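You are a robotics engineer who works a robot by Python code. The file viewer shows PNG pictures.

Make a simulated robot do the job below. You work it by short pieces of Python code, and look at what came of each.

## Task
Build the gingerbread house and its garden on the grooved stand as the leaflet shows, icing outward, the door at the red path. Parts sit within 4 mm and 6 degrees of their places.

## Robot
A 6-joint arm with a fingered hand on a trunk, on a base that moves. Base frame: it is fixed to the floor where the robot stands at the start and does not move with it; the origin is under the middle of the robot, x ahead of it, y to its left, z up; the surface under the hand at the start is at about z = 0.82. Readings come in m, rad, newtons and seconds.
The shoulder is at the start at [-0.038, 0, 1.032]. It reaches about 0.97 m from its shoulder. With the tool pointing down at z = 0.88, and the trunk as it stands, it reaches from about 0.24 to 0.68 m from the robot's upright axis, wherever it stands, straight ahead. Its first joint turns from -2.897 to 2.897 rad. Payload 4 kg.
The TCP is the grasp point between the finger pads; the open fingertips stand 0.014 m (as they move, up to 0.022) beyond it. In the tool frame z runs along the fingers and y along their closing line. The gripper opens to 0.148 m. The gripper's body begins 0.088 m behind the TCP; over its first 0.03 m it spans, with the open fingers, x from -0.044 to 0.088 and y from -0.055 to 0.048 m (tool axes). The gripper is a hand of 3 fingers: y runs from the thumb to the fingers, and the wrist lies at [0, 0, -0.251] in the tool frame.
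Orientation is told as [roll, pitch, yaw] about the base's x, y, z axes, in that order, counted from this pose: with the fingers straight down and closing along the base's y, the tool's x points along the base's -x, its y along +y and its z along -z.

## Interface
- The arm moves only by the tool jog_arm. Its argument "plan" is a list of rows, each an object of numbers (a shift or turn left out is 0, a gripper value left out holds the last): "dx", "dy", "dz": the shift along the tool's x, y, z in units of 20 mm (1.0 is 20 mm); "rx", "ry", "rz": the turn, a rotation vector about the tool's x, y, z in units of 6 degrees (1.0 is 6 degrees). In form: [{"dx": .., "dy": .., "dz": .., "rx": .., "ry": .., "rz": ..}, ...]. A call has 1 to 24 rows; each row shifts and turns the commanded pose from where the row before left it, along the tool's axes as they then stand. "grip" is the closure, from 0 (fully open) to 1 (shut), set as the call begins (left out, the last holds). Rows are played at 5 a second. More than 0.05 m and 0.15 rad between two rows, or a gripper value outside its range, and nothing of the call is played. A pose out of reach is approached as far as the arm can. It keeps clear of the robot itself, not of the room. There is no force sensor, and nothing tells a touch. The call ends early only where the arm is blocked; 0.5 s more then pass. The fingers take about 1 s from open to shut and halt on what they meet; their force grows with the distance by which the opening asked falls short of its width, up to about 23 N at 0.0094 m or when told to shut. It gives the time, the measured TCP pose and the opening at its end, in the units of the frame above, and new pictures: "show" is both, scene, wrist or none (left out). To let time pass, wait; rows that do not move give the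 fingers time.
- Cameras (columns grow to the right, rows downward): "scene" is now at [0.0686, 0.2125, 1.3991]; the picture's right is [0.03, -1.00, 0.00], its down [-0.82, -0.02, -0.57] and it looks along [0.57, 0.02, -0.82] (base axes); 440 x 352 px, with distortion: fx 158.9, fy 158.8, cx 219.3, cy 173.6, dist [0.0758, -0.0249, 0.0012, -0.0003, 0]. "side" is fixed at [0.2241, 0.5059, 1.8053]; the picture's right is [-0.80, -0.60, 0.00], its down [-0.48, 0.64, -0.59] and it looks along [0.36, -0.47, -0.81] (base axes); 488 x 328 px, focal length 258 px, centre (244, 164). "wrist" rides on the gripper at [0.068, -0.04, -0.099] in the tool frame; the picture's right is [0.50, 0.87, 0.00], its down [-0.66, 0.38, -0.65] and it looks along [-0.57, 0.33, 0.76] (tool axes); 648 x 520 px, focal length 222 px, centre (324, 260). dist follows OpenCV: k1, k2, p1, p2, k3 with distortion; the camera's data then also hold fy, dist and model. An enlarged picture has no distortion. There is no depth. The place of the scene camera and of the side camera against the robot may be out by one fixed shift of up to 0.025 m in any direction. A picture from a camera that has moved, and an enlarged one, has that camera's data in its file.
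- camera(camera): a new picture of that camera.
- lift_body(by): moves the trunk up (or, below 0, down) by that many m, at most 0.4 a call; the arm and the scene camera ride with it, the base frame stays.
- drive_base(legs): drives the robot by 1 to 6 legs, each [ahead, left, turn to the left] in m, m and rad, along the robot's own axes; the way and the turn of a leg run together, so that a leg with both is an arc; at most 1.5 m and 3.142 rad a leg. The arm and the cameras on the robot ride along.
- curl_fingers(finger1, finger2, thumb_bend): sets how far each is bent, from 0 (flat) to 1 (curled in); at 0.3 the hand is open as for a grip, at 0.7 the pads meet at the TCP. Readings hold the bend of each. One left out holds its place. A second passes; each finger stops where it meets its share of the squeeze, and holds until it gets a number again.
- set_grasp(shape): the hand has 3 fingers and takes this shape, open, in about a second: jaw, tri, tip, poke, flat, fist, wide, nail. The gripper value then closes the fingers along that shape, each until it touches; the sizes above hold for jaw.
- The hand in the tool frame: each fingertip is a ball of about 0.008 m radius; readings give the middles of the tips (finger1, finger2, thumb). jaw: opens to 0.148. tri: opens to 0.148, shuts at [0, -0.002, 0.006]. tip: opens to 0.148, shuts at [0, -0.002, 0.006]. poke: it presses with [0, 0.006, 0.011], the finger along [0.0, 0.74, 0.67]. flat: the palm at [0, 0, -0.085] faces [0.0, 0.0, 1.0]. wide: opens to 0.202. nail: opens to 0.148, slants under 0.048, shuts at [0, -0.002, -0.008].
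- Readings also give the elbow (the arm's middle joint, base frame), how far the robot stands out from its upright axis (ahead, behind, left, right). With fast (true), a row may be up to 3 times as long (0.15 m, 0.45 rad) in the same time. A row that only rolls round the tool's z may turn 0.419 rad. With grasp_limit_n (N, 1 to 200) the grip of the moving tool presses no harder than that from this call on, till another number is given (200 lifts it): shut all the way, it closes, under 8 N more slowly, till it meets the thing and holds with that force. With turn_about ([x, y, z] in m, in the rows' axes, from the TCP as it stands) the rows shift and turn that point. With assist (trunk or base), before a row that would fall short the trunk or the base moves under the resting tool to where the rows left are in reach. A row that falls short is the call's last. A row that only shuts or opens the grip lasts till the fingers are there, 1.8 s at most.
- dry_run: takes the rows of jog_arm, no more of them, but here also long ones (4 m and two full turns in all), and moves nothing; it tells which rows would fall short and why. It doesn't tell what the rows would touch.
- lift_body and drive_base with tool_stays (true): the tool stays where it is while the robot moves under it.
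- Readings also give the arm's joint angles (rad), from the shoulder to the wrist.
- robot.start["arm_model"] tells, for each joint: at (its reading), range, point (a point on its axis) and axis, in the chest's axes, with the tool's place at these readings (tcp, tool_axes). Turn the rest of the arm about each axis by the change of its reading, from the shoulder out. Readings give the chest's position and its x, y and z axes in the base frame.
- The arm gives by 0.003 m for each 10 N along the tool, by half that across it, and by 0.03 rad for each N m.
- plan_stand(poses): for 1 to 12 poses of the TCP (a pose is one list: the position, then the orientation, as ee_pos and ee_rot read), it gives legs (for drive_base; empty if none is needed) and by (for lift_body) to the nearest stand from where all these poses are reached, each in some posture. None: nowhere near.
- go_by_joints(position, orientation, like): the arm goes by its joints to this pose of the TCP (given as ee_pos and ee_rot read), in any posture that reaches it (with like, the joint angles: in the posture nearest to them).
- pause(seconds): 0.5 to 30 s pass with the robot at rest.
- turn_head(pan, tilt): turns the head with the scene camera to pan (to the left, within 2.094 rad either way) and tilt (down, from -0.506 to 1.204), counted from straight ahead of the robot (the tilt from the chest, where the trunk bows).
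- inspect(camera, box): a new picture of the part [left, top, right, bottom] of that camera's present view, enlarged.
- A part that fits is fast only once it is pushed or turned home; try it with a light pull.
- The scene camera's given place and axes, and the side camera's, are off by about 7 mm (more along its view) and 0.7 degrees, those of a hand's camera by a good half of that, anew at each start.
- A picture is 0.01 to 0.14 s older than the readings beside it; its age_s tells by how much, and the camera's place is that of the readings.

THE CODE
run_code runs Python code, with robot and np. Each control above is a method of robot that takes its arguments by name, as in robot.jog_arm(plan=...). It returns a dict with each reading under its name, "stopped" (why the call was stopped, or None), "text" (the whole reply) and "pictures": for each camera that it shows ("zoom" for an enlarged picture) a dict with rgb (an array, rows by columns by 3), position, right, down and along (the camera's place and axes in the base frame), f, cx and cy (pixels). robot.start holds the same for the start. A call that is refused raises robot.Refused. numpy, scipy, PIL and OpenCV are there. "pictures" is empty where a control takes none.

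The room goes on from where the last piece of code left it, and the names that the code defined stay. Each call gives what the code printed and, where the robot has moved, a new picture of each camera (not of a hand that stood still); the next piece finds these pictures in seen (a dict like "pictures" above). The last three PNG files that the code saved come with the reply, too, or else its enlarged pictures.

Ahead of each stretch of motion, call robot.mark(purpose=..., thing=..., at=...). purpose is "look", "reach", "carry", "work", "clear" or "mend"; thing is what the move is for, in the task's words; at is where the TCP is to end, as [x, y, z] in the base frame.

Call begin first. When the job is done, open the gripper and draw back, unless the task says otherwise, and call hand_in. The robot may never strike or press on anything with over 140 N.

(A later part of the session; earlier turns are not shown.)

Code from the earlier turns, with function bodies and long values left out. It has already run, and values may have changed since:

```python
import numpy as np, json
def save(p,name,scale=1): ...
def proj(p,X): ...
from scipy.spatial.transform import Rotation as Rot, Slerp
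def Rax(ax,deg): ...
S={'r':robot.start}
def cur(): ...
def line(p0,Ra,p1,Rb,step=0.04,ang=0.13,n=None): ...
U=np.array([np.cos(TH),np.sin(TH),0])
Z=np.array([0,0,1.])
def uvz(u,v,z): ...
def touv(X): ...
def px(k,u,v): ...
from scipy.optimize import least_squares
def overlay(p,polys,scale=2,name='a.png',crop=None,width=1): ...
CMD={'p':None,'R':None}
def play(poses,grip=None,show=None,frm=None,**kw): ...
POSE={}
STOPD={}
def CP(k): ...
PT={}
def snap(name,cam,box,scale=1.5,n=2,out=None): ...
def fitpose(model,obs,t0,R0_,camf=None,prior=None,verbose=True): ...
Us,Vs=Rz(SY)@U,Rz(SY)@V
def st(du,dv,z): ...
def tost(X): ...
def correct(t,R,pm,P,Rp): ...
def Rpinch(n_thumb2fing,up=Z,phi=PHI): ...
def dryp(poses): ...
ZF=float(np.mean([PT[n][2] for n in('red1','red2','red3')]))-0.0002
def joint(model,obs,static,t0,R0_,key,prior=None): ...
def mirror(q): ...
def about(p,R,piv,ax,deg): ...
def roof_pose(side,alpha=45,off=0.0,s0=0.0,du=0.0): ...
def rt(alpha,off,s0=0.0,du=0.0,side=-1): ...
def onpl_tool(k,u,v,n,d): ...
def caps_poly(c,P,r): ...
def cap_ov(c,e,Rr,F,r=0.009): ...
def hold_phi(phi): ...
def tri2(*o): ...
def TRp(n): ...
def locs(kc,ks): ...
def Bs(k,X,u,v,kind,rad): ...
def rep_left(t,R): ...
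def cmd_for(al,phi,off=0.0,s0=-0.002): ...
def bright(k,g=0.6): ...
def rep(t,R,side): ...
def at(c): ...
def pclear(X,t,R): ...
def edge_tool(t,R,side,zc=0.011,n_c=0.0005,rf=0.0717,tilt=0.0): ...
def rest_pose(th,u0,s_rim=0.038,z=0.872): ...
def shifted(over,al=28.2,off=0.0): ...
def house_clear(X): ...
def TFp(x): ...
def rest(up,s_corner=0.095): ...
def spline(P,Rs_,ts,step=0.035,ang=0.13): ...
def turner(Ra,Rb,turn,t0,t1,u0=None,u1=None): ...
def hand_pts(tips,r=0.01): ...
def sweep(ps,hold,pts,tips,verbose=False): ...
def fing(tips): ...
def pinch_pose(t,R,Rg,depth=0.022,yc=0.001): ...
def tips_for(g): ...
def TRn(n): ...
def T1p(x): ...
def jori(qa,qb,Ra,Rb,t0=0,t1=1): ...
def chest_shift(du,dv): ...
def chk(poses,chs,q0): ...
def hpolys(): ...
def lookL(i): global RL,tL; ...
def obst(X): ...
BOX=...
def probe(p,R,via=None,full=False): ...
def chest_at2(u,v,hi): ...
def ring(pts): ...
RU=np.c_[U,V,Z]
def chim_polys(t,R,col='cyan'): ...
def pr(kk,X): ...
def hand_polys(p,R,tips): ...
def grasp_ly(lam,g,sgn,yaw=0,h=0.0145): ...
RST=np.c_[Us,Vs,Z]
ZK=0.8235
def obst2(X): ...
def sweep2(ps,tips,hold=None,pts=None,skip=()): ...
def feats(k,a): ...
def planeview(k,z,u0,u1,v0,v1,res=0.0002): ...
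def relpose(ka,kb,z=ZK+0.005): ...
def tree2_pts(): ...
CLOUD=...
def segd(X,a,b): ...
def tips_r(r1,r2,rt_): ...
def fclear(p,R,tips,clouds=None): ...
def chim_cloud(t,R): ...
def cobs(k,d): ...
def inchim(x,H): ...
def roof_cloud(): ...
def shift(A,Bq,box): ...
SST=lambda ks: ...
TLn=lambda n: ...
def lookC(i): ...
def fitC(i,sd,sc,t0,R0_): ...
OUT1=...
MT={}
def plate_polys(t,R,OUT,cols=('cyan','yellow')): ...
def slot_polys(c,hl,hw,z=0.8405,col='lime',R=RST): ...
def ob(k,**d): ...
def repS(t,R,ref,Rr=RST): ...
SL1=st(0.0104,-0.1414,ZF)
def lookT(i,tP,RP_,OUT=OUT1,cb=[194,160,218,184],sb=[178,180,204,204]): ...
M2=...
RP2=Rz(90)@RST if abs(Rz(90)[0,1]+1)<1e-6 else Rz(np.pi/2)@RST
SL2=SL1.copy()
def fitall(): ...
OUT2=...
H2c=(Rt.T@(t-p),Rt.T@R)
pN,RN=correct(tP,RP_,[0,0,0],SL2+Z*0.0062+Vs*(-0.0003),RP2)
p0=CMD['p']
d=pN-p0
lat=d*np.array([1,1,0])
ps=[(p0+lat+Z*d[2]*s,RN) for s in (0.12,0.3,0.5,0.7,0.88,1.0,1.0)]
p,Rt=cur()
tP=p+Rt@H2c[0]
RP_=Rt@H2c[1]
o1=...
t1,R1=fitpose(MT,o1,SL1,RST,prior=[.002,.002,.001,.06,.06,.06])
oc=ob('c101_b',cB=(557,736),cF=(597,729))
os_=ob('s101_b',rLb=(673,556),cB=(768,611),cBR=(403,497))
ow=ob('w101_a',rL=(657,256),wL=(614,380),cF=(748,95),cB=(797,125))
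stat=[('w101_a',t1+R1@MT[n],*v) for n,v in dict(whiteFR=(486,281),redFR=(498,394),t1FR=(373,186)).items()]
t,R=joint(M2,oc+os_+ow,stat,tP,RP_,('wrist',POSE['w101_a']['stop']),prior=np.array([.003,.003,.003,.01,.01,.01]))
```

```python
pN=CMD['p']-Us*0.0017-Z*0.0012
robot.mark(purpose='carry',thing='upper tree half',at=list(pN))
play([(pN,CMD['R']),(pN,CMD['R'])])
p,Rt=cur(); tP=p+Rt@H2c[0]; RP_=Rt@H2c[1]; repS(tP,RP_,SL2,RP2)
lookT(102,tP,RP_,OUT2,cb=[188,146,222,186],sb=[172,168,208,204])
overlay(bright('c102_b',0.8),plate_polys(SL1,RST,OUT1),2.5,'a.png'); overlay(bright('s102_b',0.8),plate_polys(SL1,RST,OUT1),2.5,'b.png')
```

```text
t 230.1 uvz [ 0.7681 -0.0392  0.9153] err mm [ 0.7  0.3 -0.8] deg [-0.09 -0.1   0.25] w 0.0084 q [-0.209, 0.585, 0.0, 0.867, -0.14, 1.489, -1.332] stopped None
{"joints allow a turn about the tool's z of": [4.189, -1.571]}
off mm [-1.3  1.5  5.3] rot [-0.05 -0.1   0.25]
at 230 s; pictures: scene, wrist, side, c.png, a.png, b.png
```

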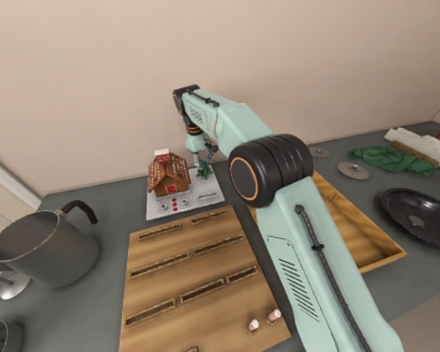

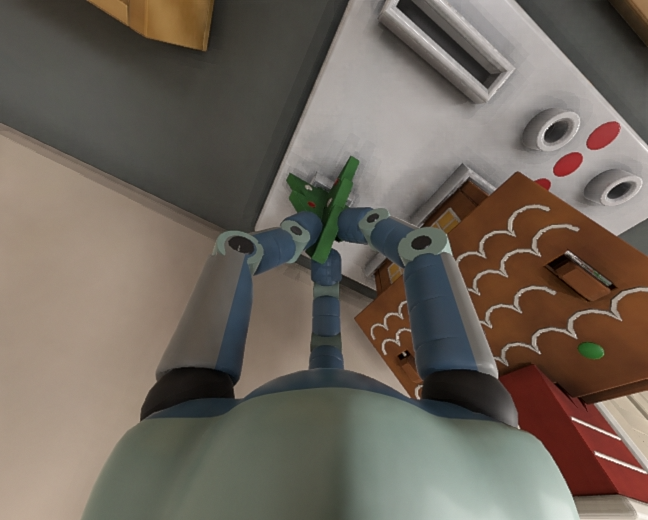

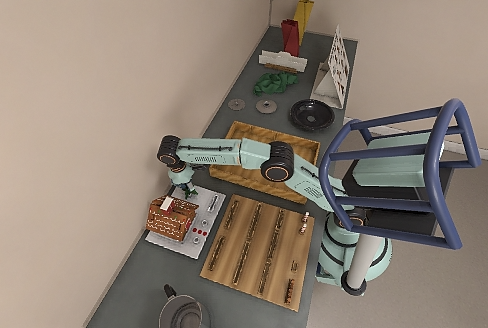

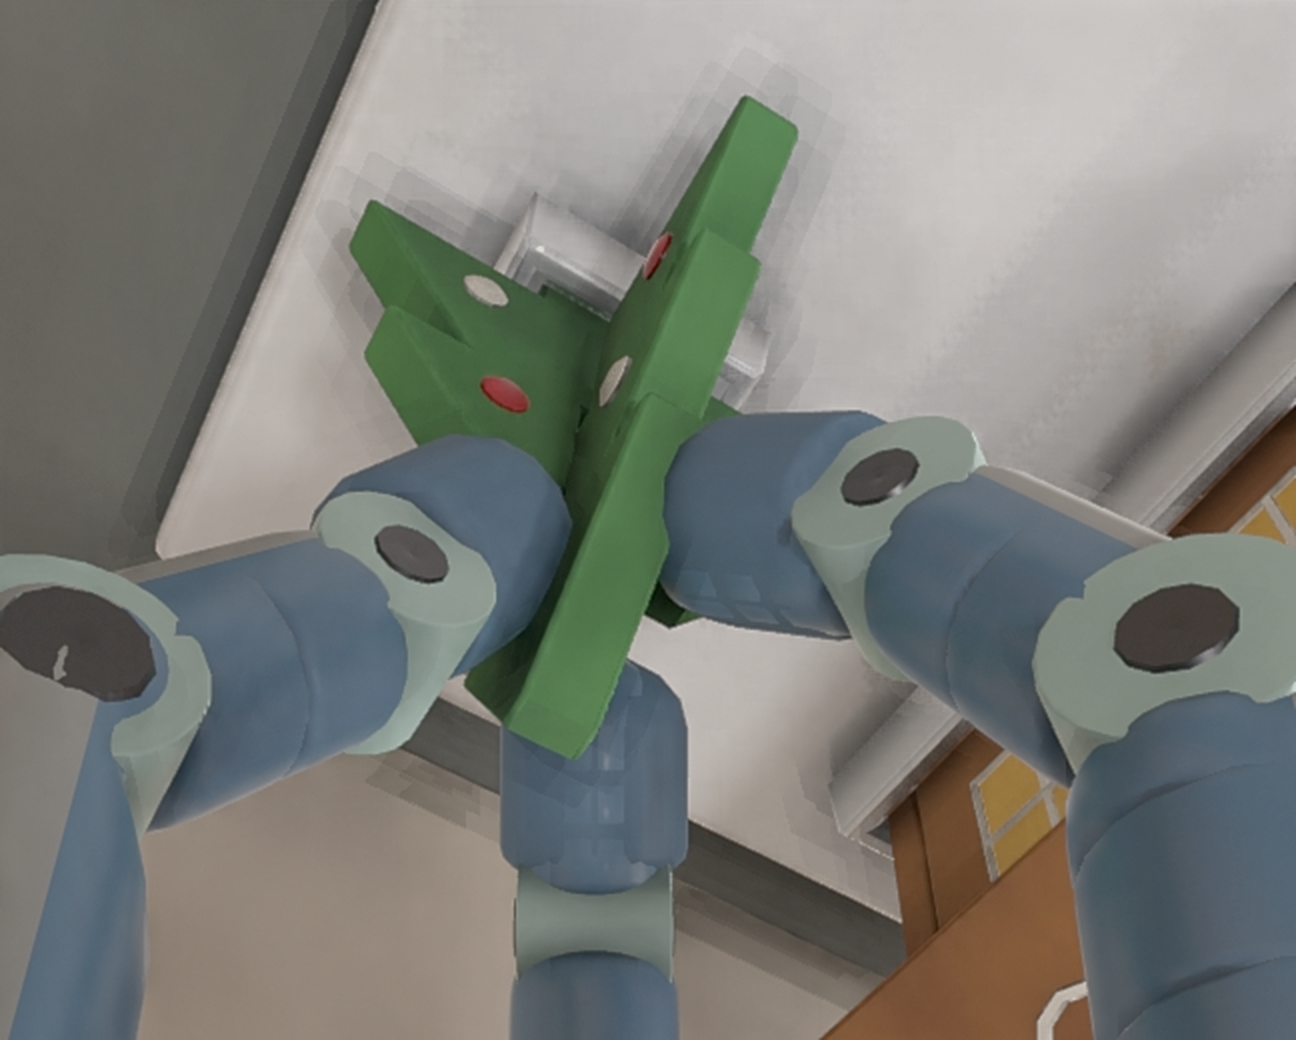

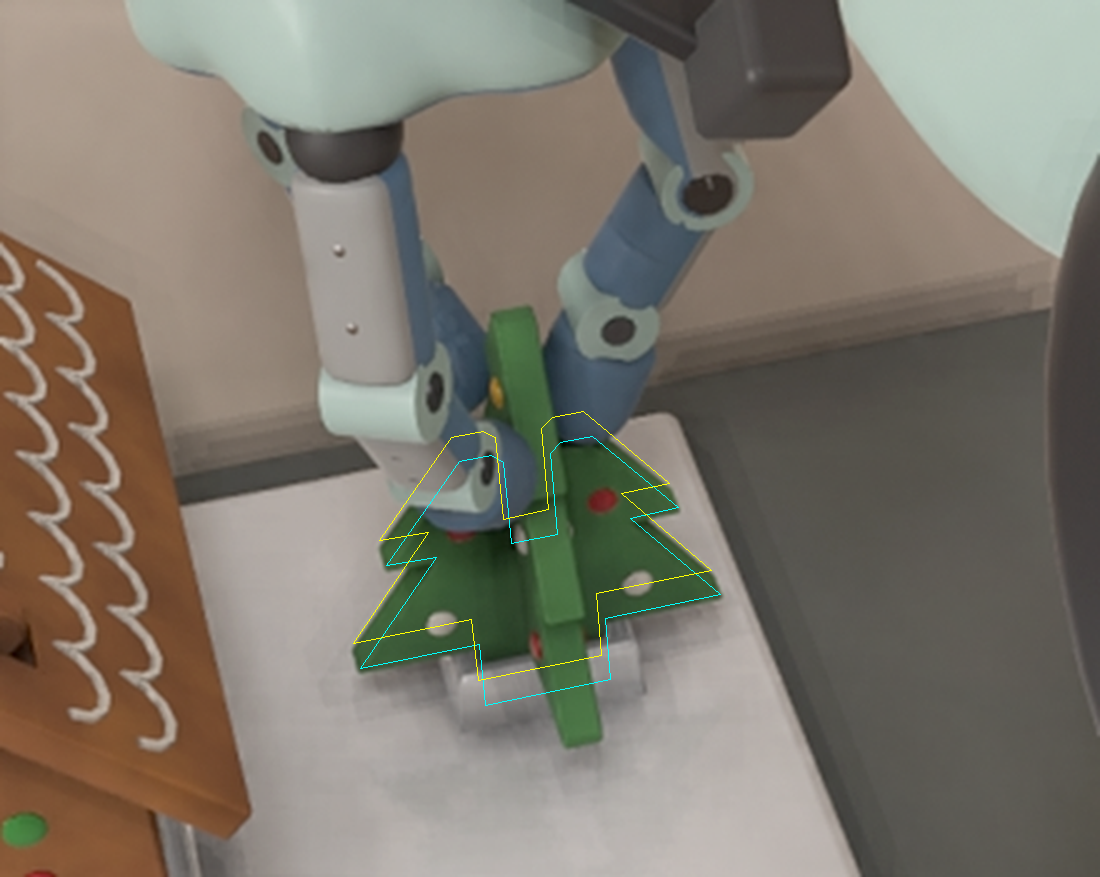

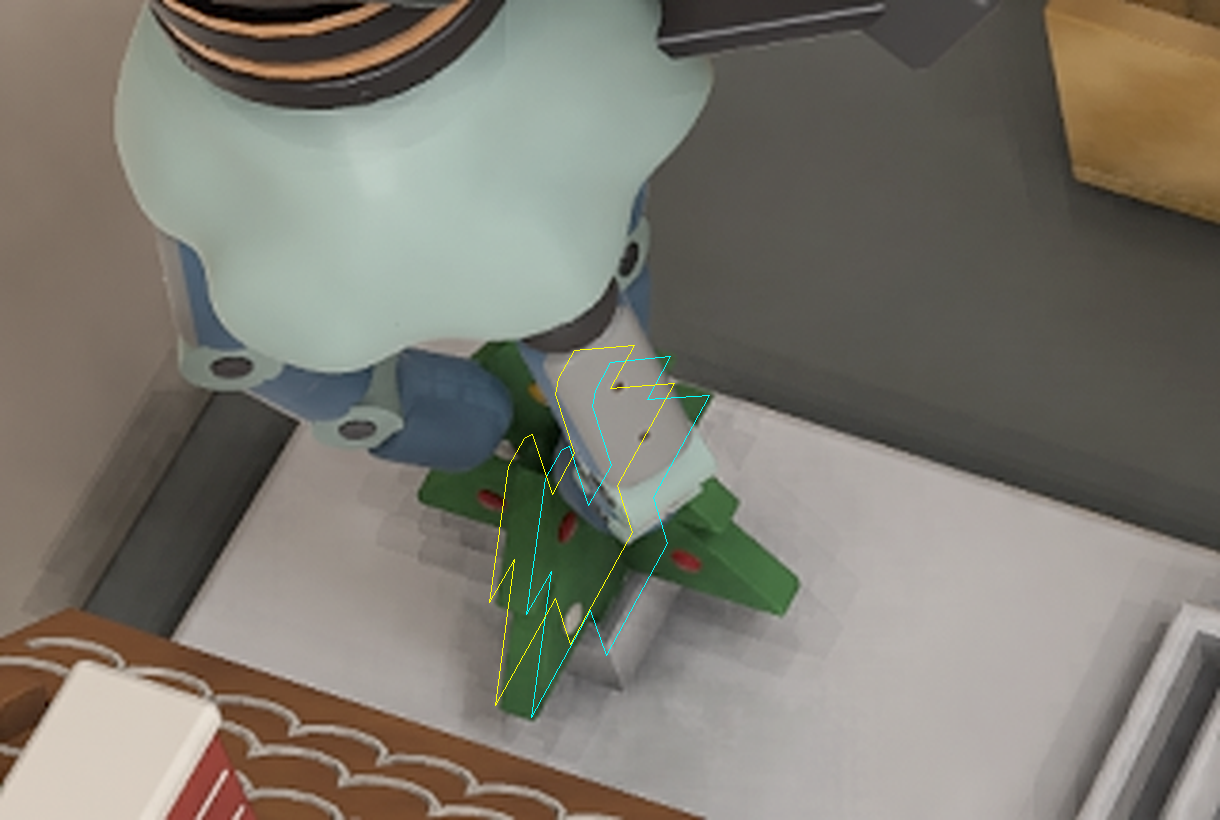

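```python
robot.mark(purpose='clear',thing='upper tree half',at=list(CMD['p']))
play([(CMD['p'],CMD['R'])]*2,grip=0.77)
lookT(103,SL2,RP2,OUT2,cb=[188,146,222,186],sb=[172,168,208,204])
print(S['r']['bend'],S['r']['fingertips'])
```

```text
t 231.0 uvz [ 0.7683 -0.039   0.9152] err mm [ 0.9  0.4 -0.9] deg [-0.09 -0.1   0.25] w 0.0333 q [-0.209, 0.586, 0.0, 0.866, -0.14, 1.489, -1.332] stopped None
{"joints allow a turn about the tool's z of": [4.189, -1.571]}
[0.6, 0.6, 0.61] [[0.0228, 0.0129, 0.006], [-0.0237, 0.013, 0.0058], [0.0006, -0.0259, 0.0052]]
at 231 s; pictures: scene, wrist, side, a.png, b.png, c.png
```

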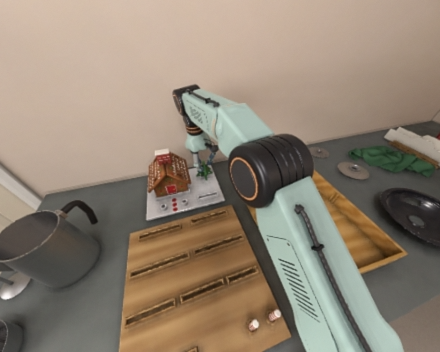

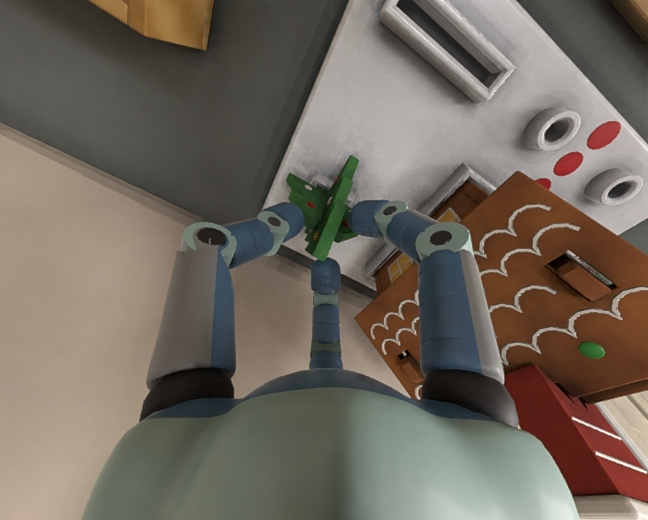

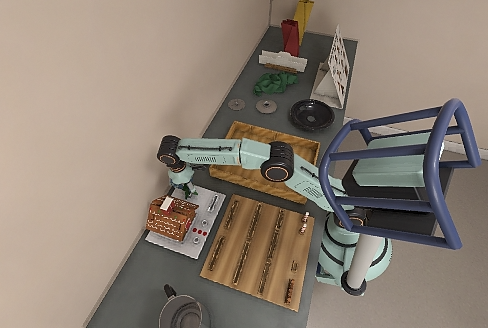

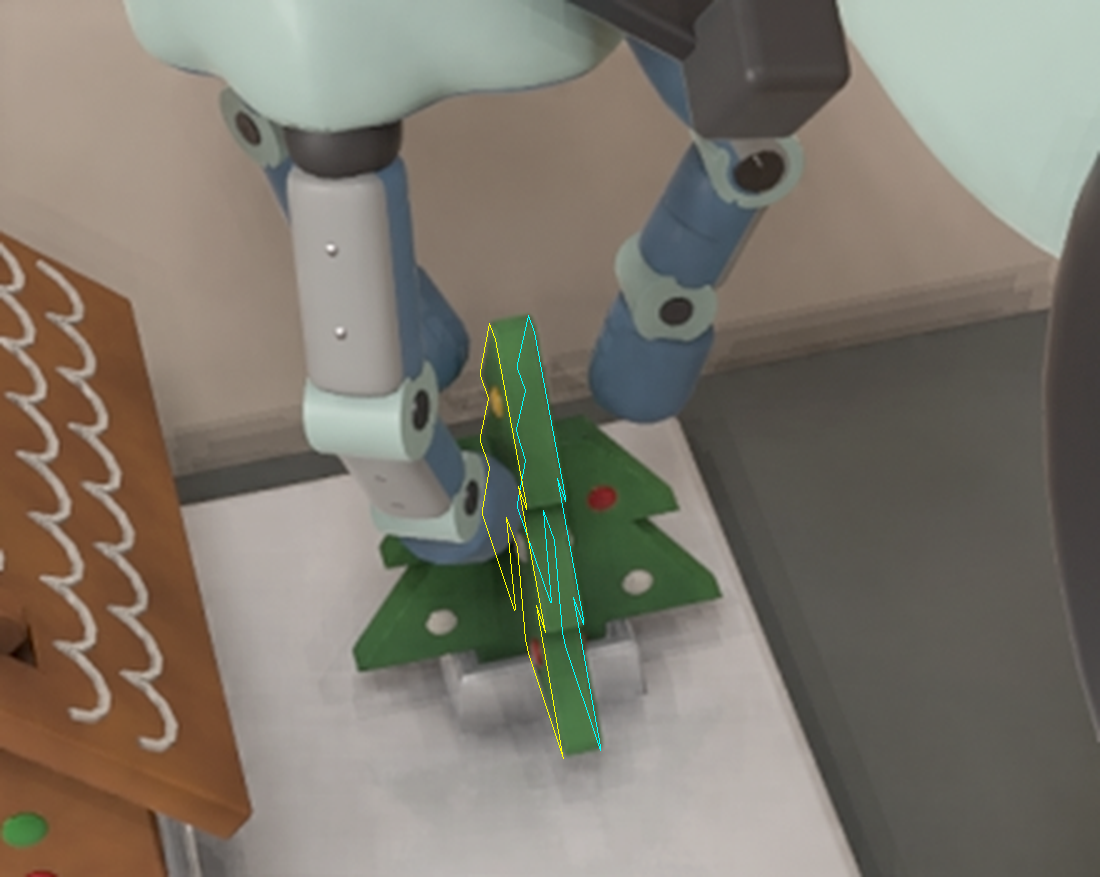

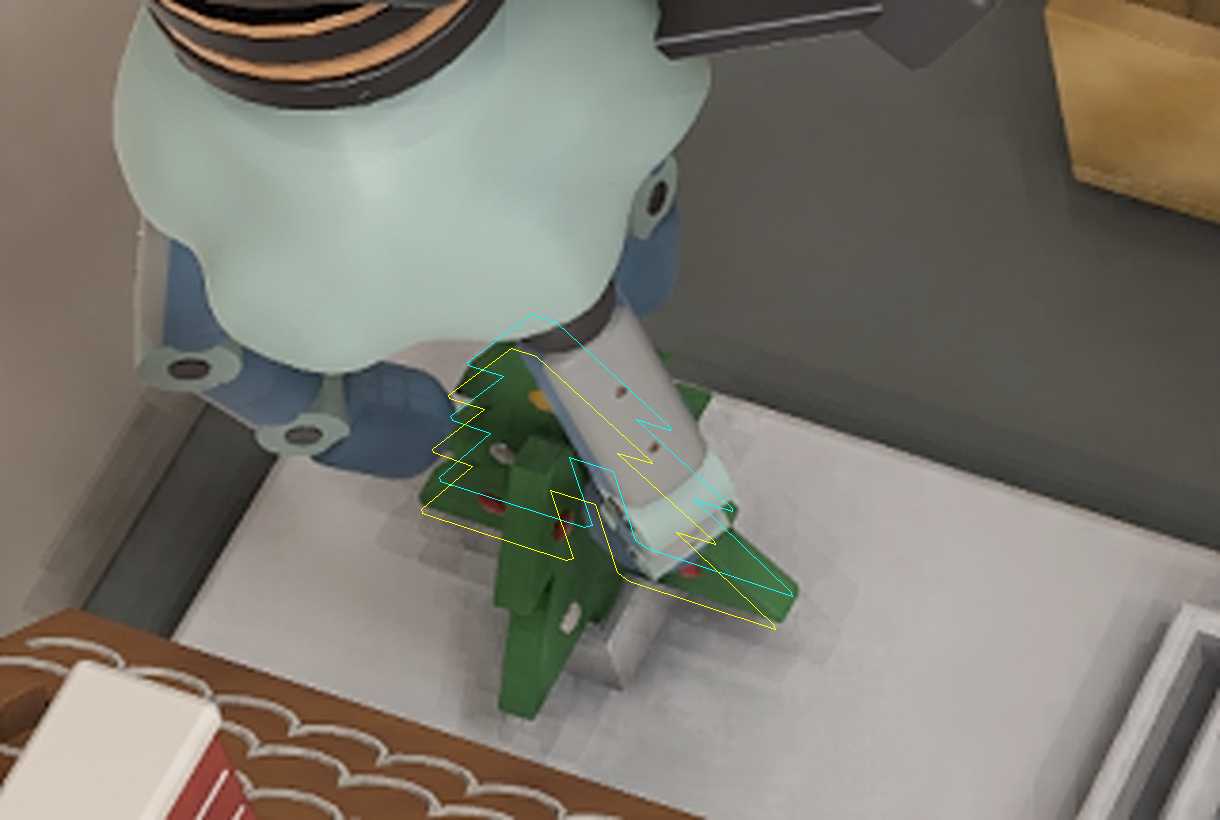

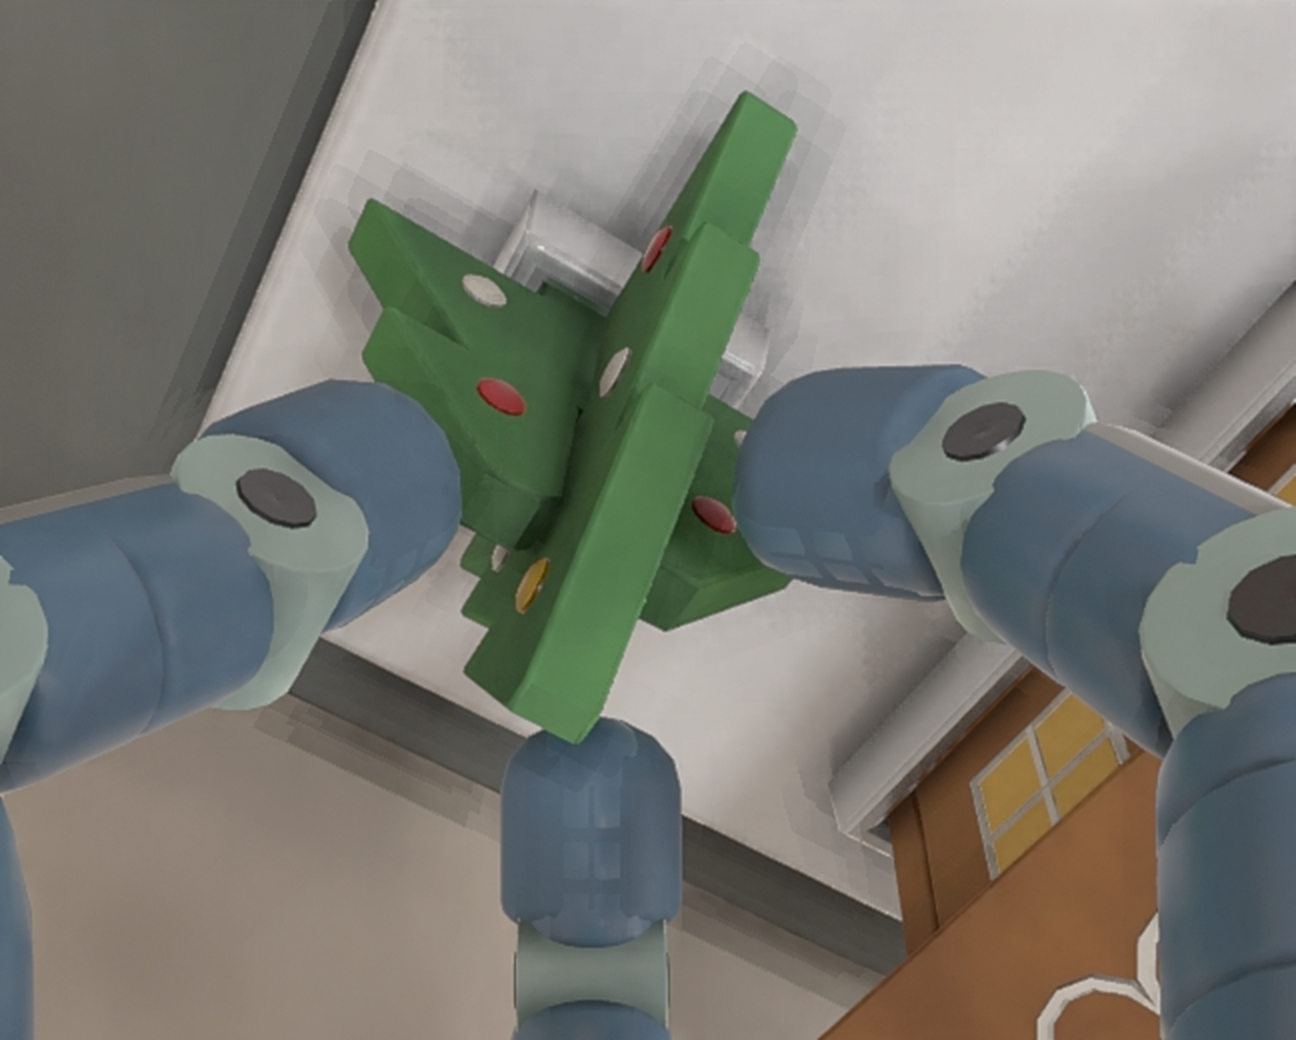

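```python
oc=ob('c103_b',yb=(496,402),rLb=(535,652),cB=(564,756),cF=(602,749))
os_=ob('s103_b',cB=(781,622),cBR=(419,501),wRb=(502,454),rRb=(491,504))
ow=ob('w103_a',rL=(657,249),wL=(616,371),y=(532,585),cF=(747,92),cB=(795,122))
stat=[('w103_a',SL1+RST@MT[n],*v) for n,v in dict(whiteFR=(485,291),redFR=(501,397),t1FR=(371,199),redFL=(714,515)).items()]
t,R=joint(M2,oc+os_+ow,stat,SL2,RP2,('wrist',POSE['w103_a']['stop'])); repS(t,R,SL2,RP2); print('upper base z',round(t[2],4),'lower base z',round(SL1[2]+0.0175,4))
TREE2=(t,R)
print(BOX['fence'],[ (k,np.round(touv(PT[k]),4)) for k in PT if 'fs' in k.lower() or 'fen' in k.lower() or 'sock' in k.lower()])
save(bright('w87_f',0.7),'a.png',2); save(bright('w88_f',0.7),'b.png',2)
snap('s103_f','side',[280,270,304,308],2.5,n=3); save(bright('s103_f',0.8),'c.png',2.5)
```

```text
res [1.8 2.1 0.2 0.3 1.9 4.3 1.9 3.  3.  1.3 1.  2.  1.4 1.4 1.  0.4 1. ] stop [-0.9  1.2 -1.2 -0.2 -0.5  0.4]
off mm [-0.9 -0.4  1.3] rot [ 0.11  0.18 -0.47]
upper base z 0.8433 lower base z 0.8446
((0.275, 0.2, 0.84), (0.005, 0.035, 0.02)) [('sockR', array([0.653 , 0.0638, 0.841 ])), ('sockL', array([0.6542, 0.1397, 0.8408])), ('fslot', array([ 0.6526, -0.0268,  0.8409]))]
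at 231 s; pictures: a.png, b.png, c.png
```

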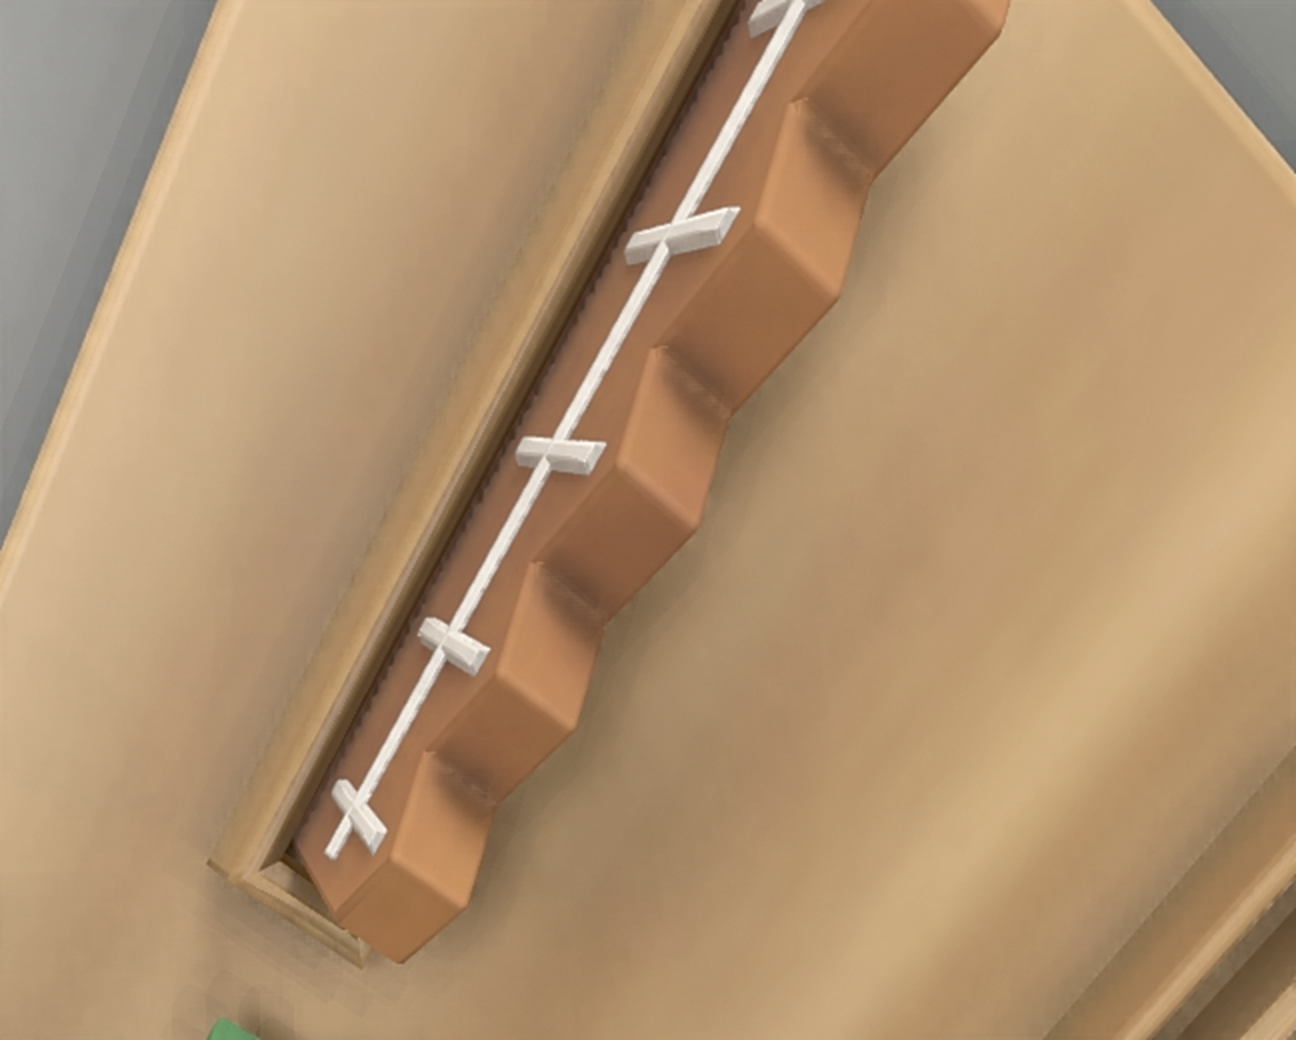

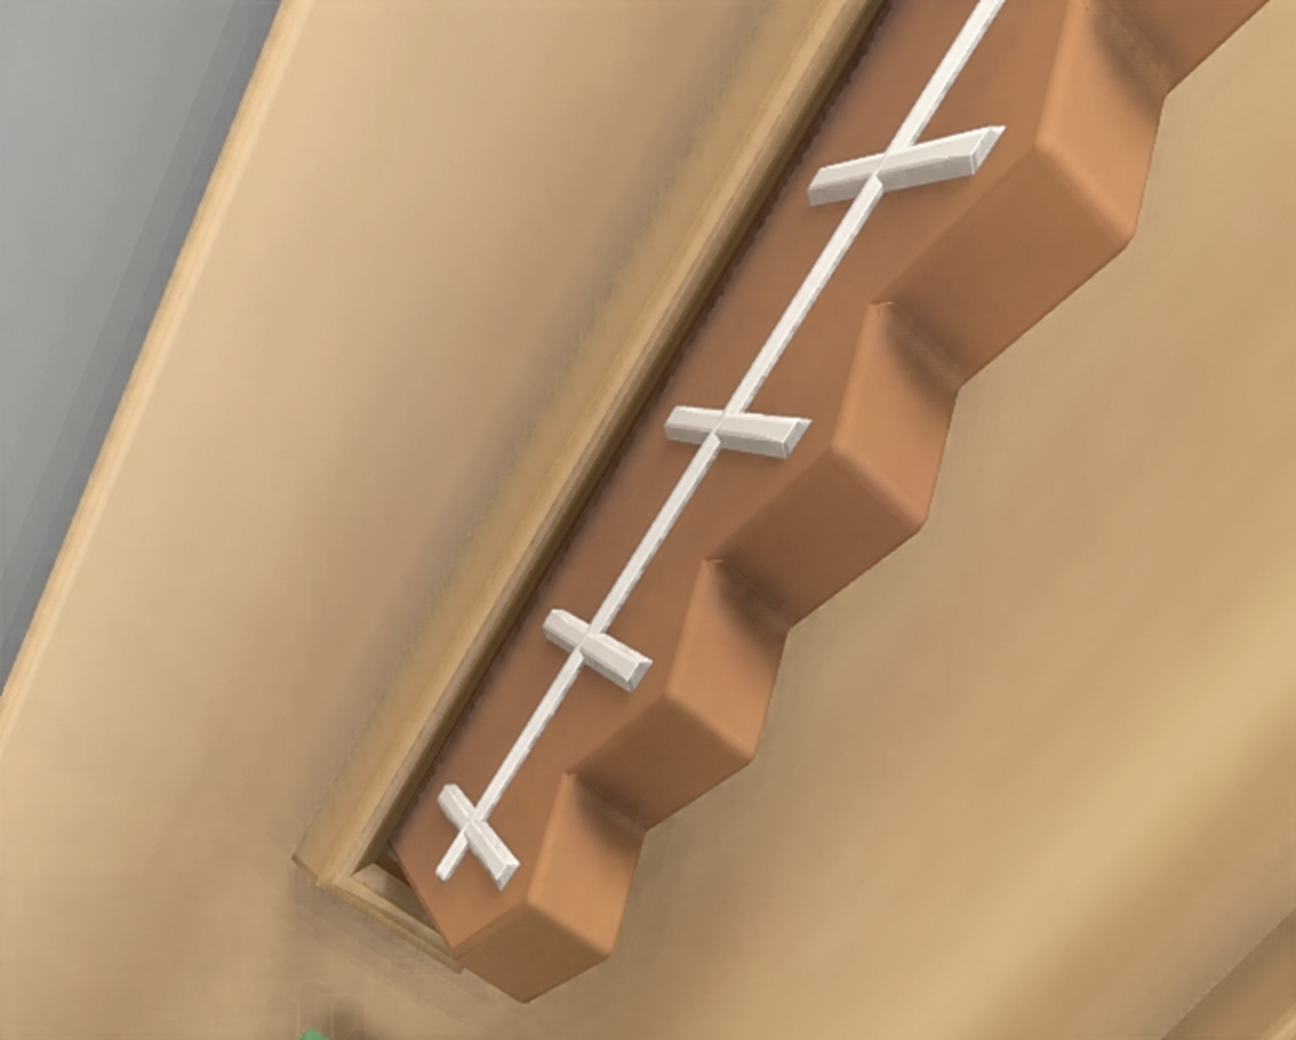

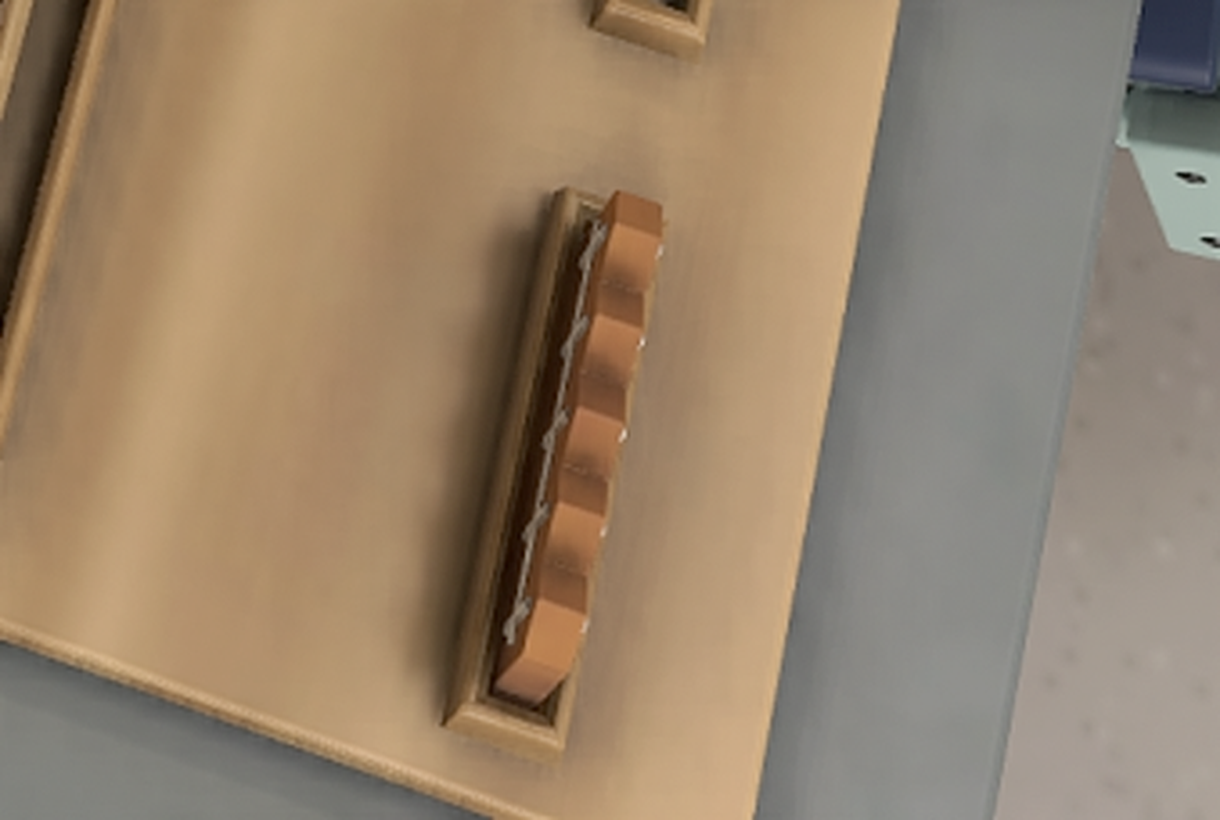

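```python
STOPD[('side',POSE['s103_f']['stop'])]=STOPD[('side',POSE['s81_b']['stop'])]
def fmodel(pi,hp,hv,th,hc):
    M={}
    for s,x in (('F',-th/2),('B',th/2)):
        for i in range(5): M['P%d'%(i+1)+s]=np.array([x,(i-2)*pi,hp]); M['C%d'%(i+1)+s]=np.array([x*(1+0.002/th),(i-2)*pi,hc])
        for i in range(6): M['V%d'%i+s]=np.array([x,(i-2.5)*pi,hv])
        M['b0'+s]=np.array([x,-2.5*pi,0]); M['b5'+s]=np.array([x,2.5*pi,0])
    return M
oF=ob('w87_f',P1F=(393,858),P1B=(467,905),P2F=(496,672),P2B=(577,727),P3F=(617,462),P3B=(699,523),P4F=(754,222),P4B=(838,295),V1F=(427,752),V1B=(494,806),V2F=(536,563),V2B=(606,620),V3F=(655,348),V3B=(729,415),V4F=(794,100),V4B=(870,178),V0F=(335,915),V0B=(402,963),C1F=(355,803),C2F=(447,637),C3F=(553,450),C4F=(671,235))
oF+=ob('w88_f',P1F=(527,900),P1B=(612,953),P2F=(666,693),P2B=(753,760),P3F=(831,446),P3B=(925,522),P4F=(1036,143),P4B=(1133,238),V1F=(567,774),V1B=(645,830),V2F=(708,561),V2B=(790,628),V3F=(875,304),V3B=(960,387),V0F=(453,948),V0B=(526,1002),C1F=(473,822),C2F=(588,640),C3F=(720,424),C4F=(885,166))
oF+=ob('s103_f',P1B=(609,225),P1F=(661,236),P2B=(591,315),P2F=(643,325),P3B=(572,407),P3F=(625,418),P4B=(553,501),P4F=(606,512),P5B=(534,599),P5F=(588,611),V0B=(616,190),V0F=(662,201))
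cams={k:CP(k) for k in ('w87_f','w88_f','s103_f')}
def f(x):
    M=fmodel(*x[:5]); t=uvz(x[5],x[6],ZK); R=RU@Rot.from_rotvec([0,x[7],x[8]]).as_matrix()
    return np.r_[np.ravel([proj(cams[k],t+R@M[n])[0]-px(k,u,v) for k,n,u,v in oF]),(x[5]-0.276)/0.001]
o=least_squares(f,[.014,.04,.03,.0075,.022,.276,.2,0,0],x_scale=1e-3,loss='soft_l1',f_scale=1.5)
x=o.x; print((x[:7]*1000).round(1),np.degrees(x[7:]).round(1)); print(np.linalg.norm(o.fun[:-1].reshape(-1,2),axis=1).round(1))
MF=fmodel(*x[:5]); FN=(uvz(x[5],x[6],ZK),RU@Rot.from_rotvec([0,x[7],x[8]]).as_matrix()); FX=x.copy()
pi_,hp,hv=x[:3]
OUTF=[(0,0),(2.5*pi_,0),(2.5*pi_,hv),(2*pi_,hp),(1.5*pi_,hv),(pi_,hp),(.5*pi_,hv),(0,hp)]
overlay(bright('w88_f',0.7),plate_polys(*FN,OUTF),2,'a.png'); overlay(bright('s103_f',0.8),plate_polys(*FN,OUTF),2.5,'b.png')
```

```text
[ 13.9  47.2  39.3   7.4  28.6 275.  198.9] [-1.5  0.5]
[2.3 2.2 1.  3.3 1.1 3.5 1.5 2.5 1.  2.3 2.1 0.9 1.4 0.9 2.6 2.  1.7 0.9 2.6 1.3 1.7 1.7 2.2 0.4 2.3 1.4 3.7 0.7 4.2 0.2 1.5 1.7 0.9 0.6 1.2 0.6 3.6
 0.8 1.7 0.4 1.6 0.3 0.3 2.9 0.1 3.5 0.3 3.6 0.4 3.7 0.6 3.4 2.6 3.6]
at 231 s; pictures: a.png, b.png
```

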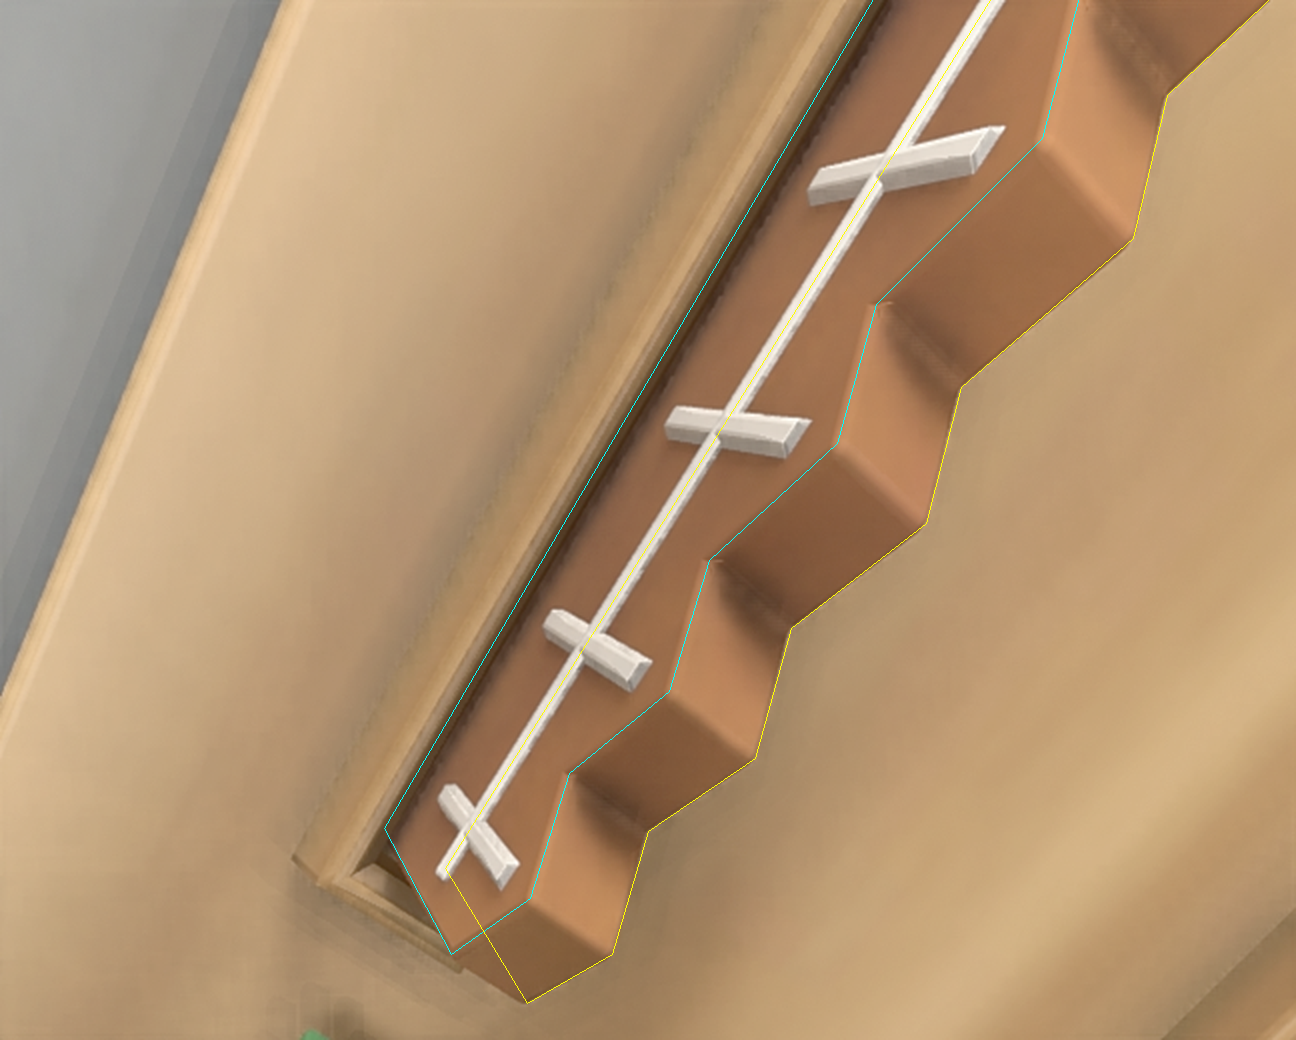

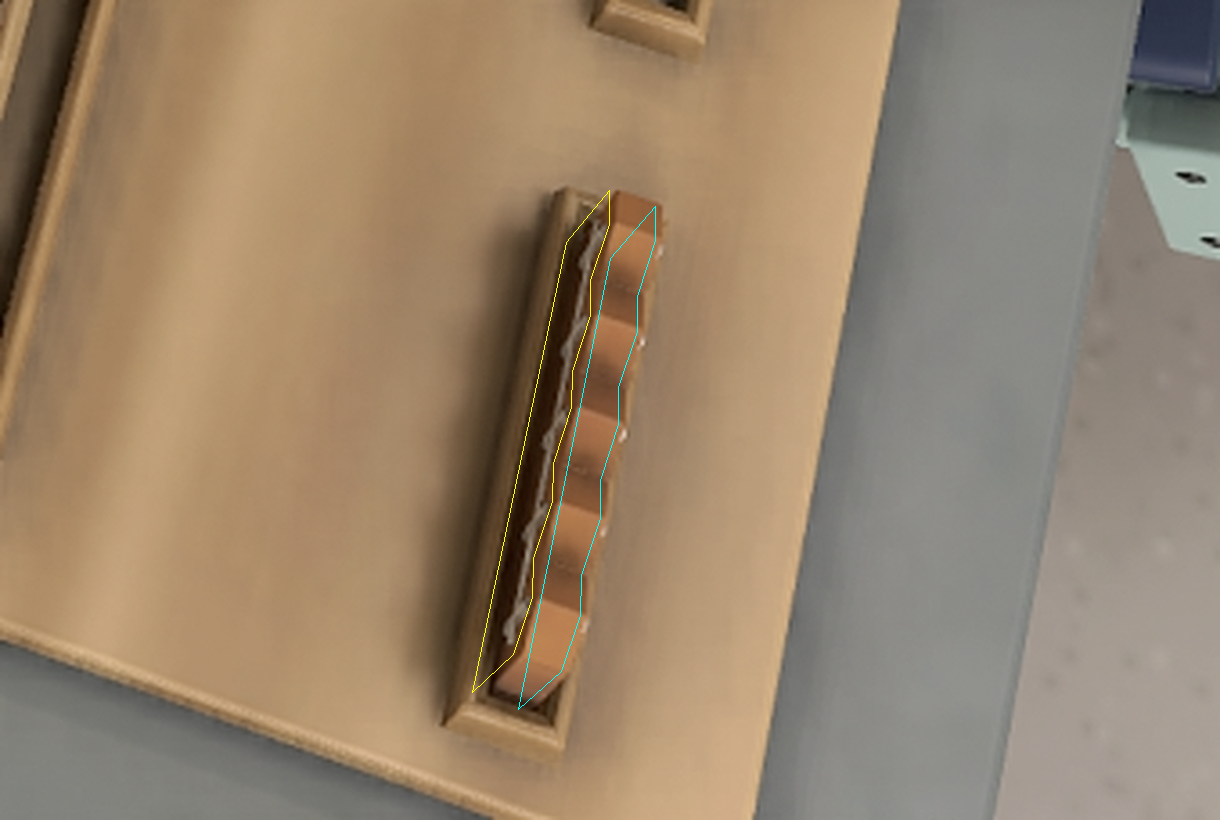

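```python
SLF=st(-0.1056,-0.1282,ZF)
print(touv(SLF), {k:len(v) for k,v in CLOUD.items()})
X=CLOUD['roof']; Xu=np.array([touv(x) for x in X]); print('roof u,v,z range',Xu.min(0).round(4),Xu.max(0).round(4))
tipsP=[[0.0138,0.0076,0.0063],[-0.0125,0.008,0.006],[0,-0.011,0.007]]
def fclear2(p,R,tips,X):
    L=(X-p)@R; v=[]
    for f_ in fing(tips):
        c=f_[0]+np.array([0,0,0.006]); ch_=[c]+f_
        v.append(round(1000*min(segd(L,ch_[i],ch_[i+1])-rr for i,rr in enumerate((0.0105,0.011,0.013,0.013))),1))
    return v
for phi in (4.5,-1,-6):
  for lean in (0,10,20):
    Rp_=Rax(Us,lean)@Rpinch(Us,Z,phi); c=SLF+Z*0.033; p=c-Rp_@np.array([0,-0.002,0.0125])
    print(phi,lean,fclear2(p,Rp_,tipsP,X),fclear2(p+Us*0.003,Rp_,tips_for(0.77),X),sweep2([(p,Rp_)],tips_for(0.77),skip=('tree2',)), np.round(touv(Rp_[:,2]),2))
```

```text
[ 0.6527 -0.0268  0.8271] {'tree2': 1200, 'rim3': 292, 'caneL': 307, 'roof': 5020}
roof u,v,z range [0.6842 0.0233 0.8879] [0.8345 0.1773 0.9639]
4.5 0 [5.6, 64.7, 63.0] [-1.2, 71.4, 70.2] {'house': 6.4, 'low': 22.6} [ 0.08 -0.   -1.  ]
4.5 10 [13.7, 66.6, 63.7] [6.6, 73.8, 70.8] {'house': 11.3, 'low': 21.9} [ 0.08  0.17 -0.98]
4.5 20 [20.7, 68.2, 64.5] [13.1, 75.7, 71.3] {'house': 9.7, 'low': 18.3} [ 0.08  0.34 -0.94]
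-1 0 [3.0, 64.9, 61.4] [-2.7, 71.8, 68.7] {'house': 4.6, 'low': 24.3} [-0.02  0.   -1.  ]
-1 10 [11.6, 66.7, 63.1] [5.4, 74.0, 69.8] {'house': 12.5, 'low': 20.3} [-0.01  0.17 -0.98]
-1 20 [19.1, 68.2, 64.1] [12.0, 75.7, 70.7] {'house': 10.6, 'low': 16.9} [-0.01  0.34 -0.94]
-6 0 [1.2, 65.2, 59.9] [-3.4, 72.2, 66.9] {'house': 2.6, 'low': 23.0} [-0.1   0.   -0.99]
-6 10 [10.0, 66.8, 62.5] [4.6, 74.3, 68.9] {'house': 12.6, 'low': 19.0} [-0.1   0.17 -0.98]
-6 20 [17.6, 68.2, 63.6] [11.1, 75.8, 70.1] {'house': 11.5, 'low': 15.6} [-0.1   0.34 -0.93]
at 231 s; pictures: none, as the robot has not moved
```

```python
LEANF=12; GF=np.array([0,-0.007,0.032])
for phi in (4.5,-6):
    Rp_=Rax(Us,LEANF)@Rpinch(Us,Z,phi); p=SLF+RST@GF-Rp_@np.array([0,-0.002,0.0125])
    print(phi,fclear2(p,Rp_,tipsP,X),fclear2(p+Us*0.003,Rp_,tips_for(0.78),X),sweep2([(p,Rp_)],tips_for(0.78),skip=('tree2',)))
Rg=Rax(U,LEANF)@Rpinch(U,Z,4.5)
pk=FN[0]+FN[1]@GF-Rg@np.array([0,-0.0025,0.0125]); pHv=pk+U*0.003+Z*0.05
print(touv(pk))
p0,R0c=CMD['p'],CMD['R']
up=[(p0+Vs*0.003+Z*0.004,R0c),(p0+Vs*0.004+Z*0.02,R0c),(p0+Vs*0.004+Z*0.042,R0c)]
P=[up[-1][0],uvz(0.745,-0.037,0.975),uvz(0.66,-0.025,0.985),uvz(0.52,0.04,0.975),uvz(0.36,0.145,0.955),uvz(0.29,0.186,0.932),pHv]
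ps=up+spline(P,turner(R0c,Rg,-90,0.08,0.92),None,0.04,0.13)
print(len(ps)); print(dryp(ps+[(pk,Rg)])[:300])
BOX['tree2']=(tuple(touv(SL2)[:2])+(0.883,),(0.037,0.004,0.039))
print(sweep2(ps[2:],tips_for(0.77)))
```

```text
4.5 [21.4, 73.6, 69.5] [15.1, 80.5, 75.5] {'house': 17.0, 'low': 20.2}
-6 [18.2, 73.7, 68.4] [13.2, 80.8, 74.0] {'house': 18.9, 'low': 17.5}
[0.2757 0.1893 0.8679]
18
every row is in reach

{'wall': 41.7, 'fence': 33.3, 'tree2': 16.8, 'tree1': 43.1}
at 231 s; pictures: scene, wrist, side
```

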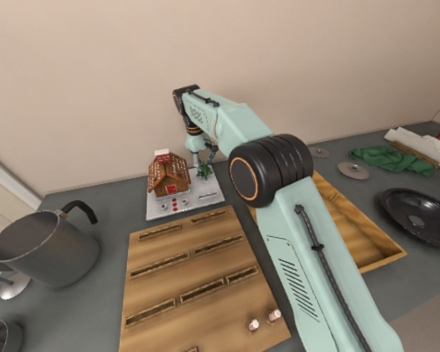

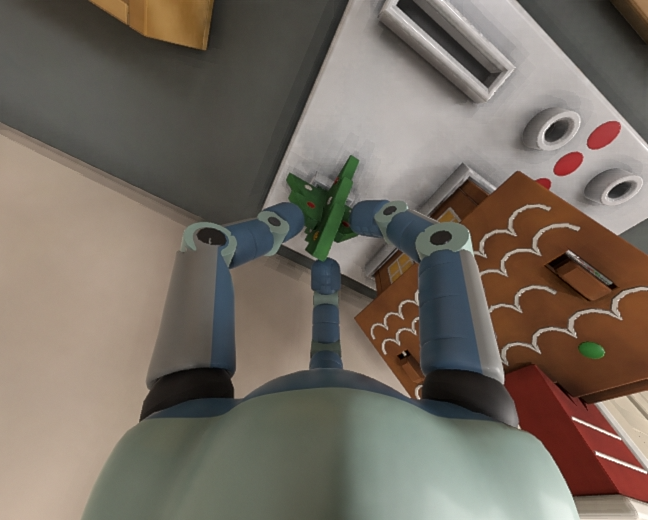

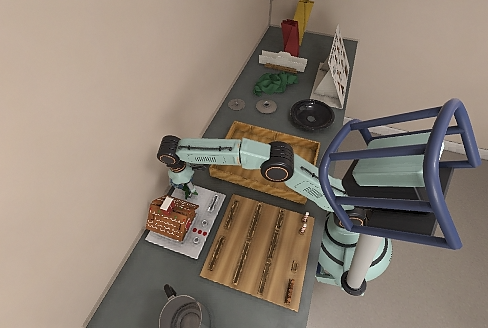

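```python
robot.mark(purpose='clear',thing='upper tree half',at=list(ps[2][0]))
play(ps[:3])
robot.mark(purpose='reach',thing='fence',at=list(ps[-1][0]))
play(ps[3:])
snap('w104_a','wrist',[240,120,440,320],2); overlay(bright('w104_a',0.7),plate_polys(*FN,OUTF),2,'b.png')
snap('c104_a','scene',[140,135,230,225],2,out='a')
```

```text
t 232.1 uvz [ 0.7688 -0.0349  0.9577] err mm [ 1.4  0.6 -0.4] deg [-0.09 -0.1   0.25] w 0.0328 q [-0.22, 0.606, 0.0, 0.709, -0.141, 1.625, -1.339] stopped None
{"joints allow a turn about the tool's z of": [4.189, -1.571]}
t 235.7 uvz [0.2771 0.1893 0.916 ] err mm [-1.7  0.1 -1.9] deg [-0.25  0.09 -0.23] w 0.0328 q [-1.325, -0.225, 0.0, 2.258, -0.316, 0.853, 1.484] stopped None
{"joints allow a turn about the tool's z of": [1.396, -4.363]}
at 236 s; pictures: scene, wrist, side, b.png, a.png
```

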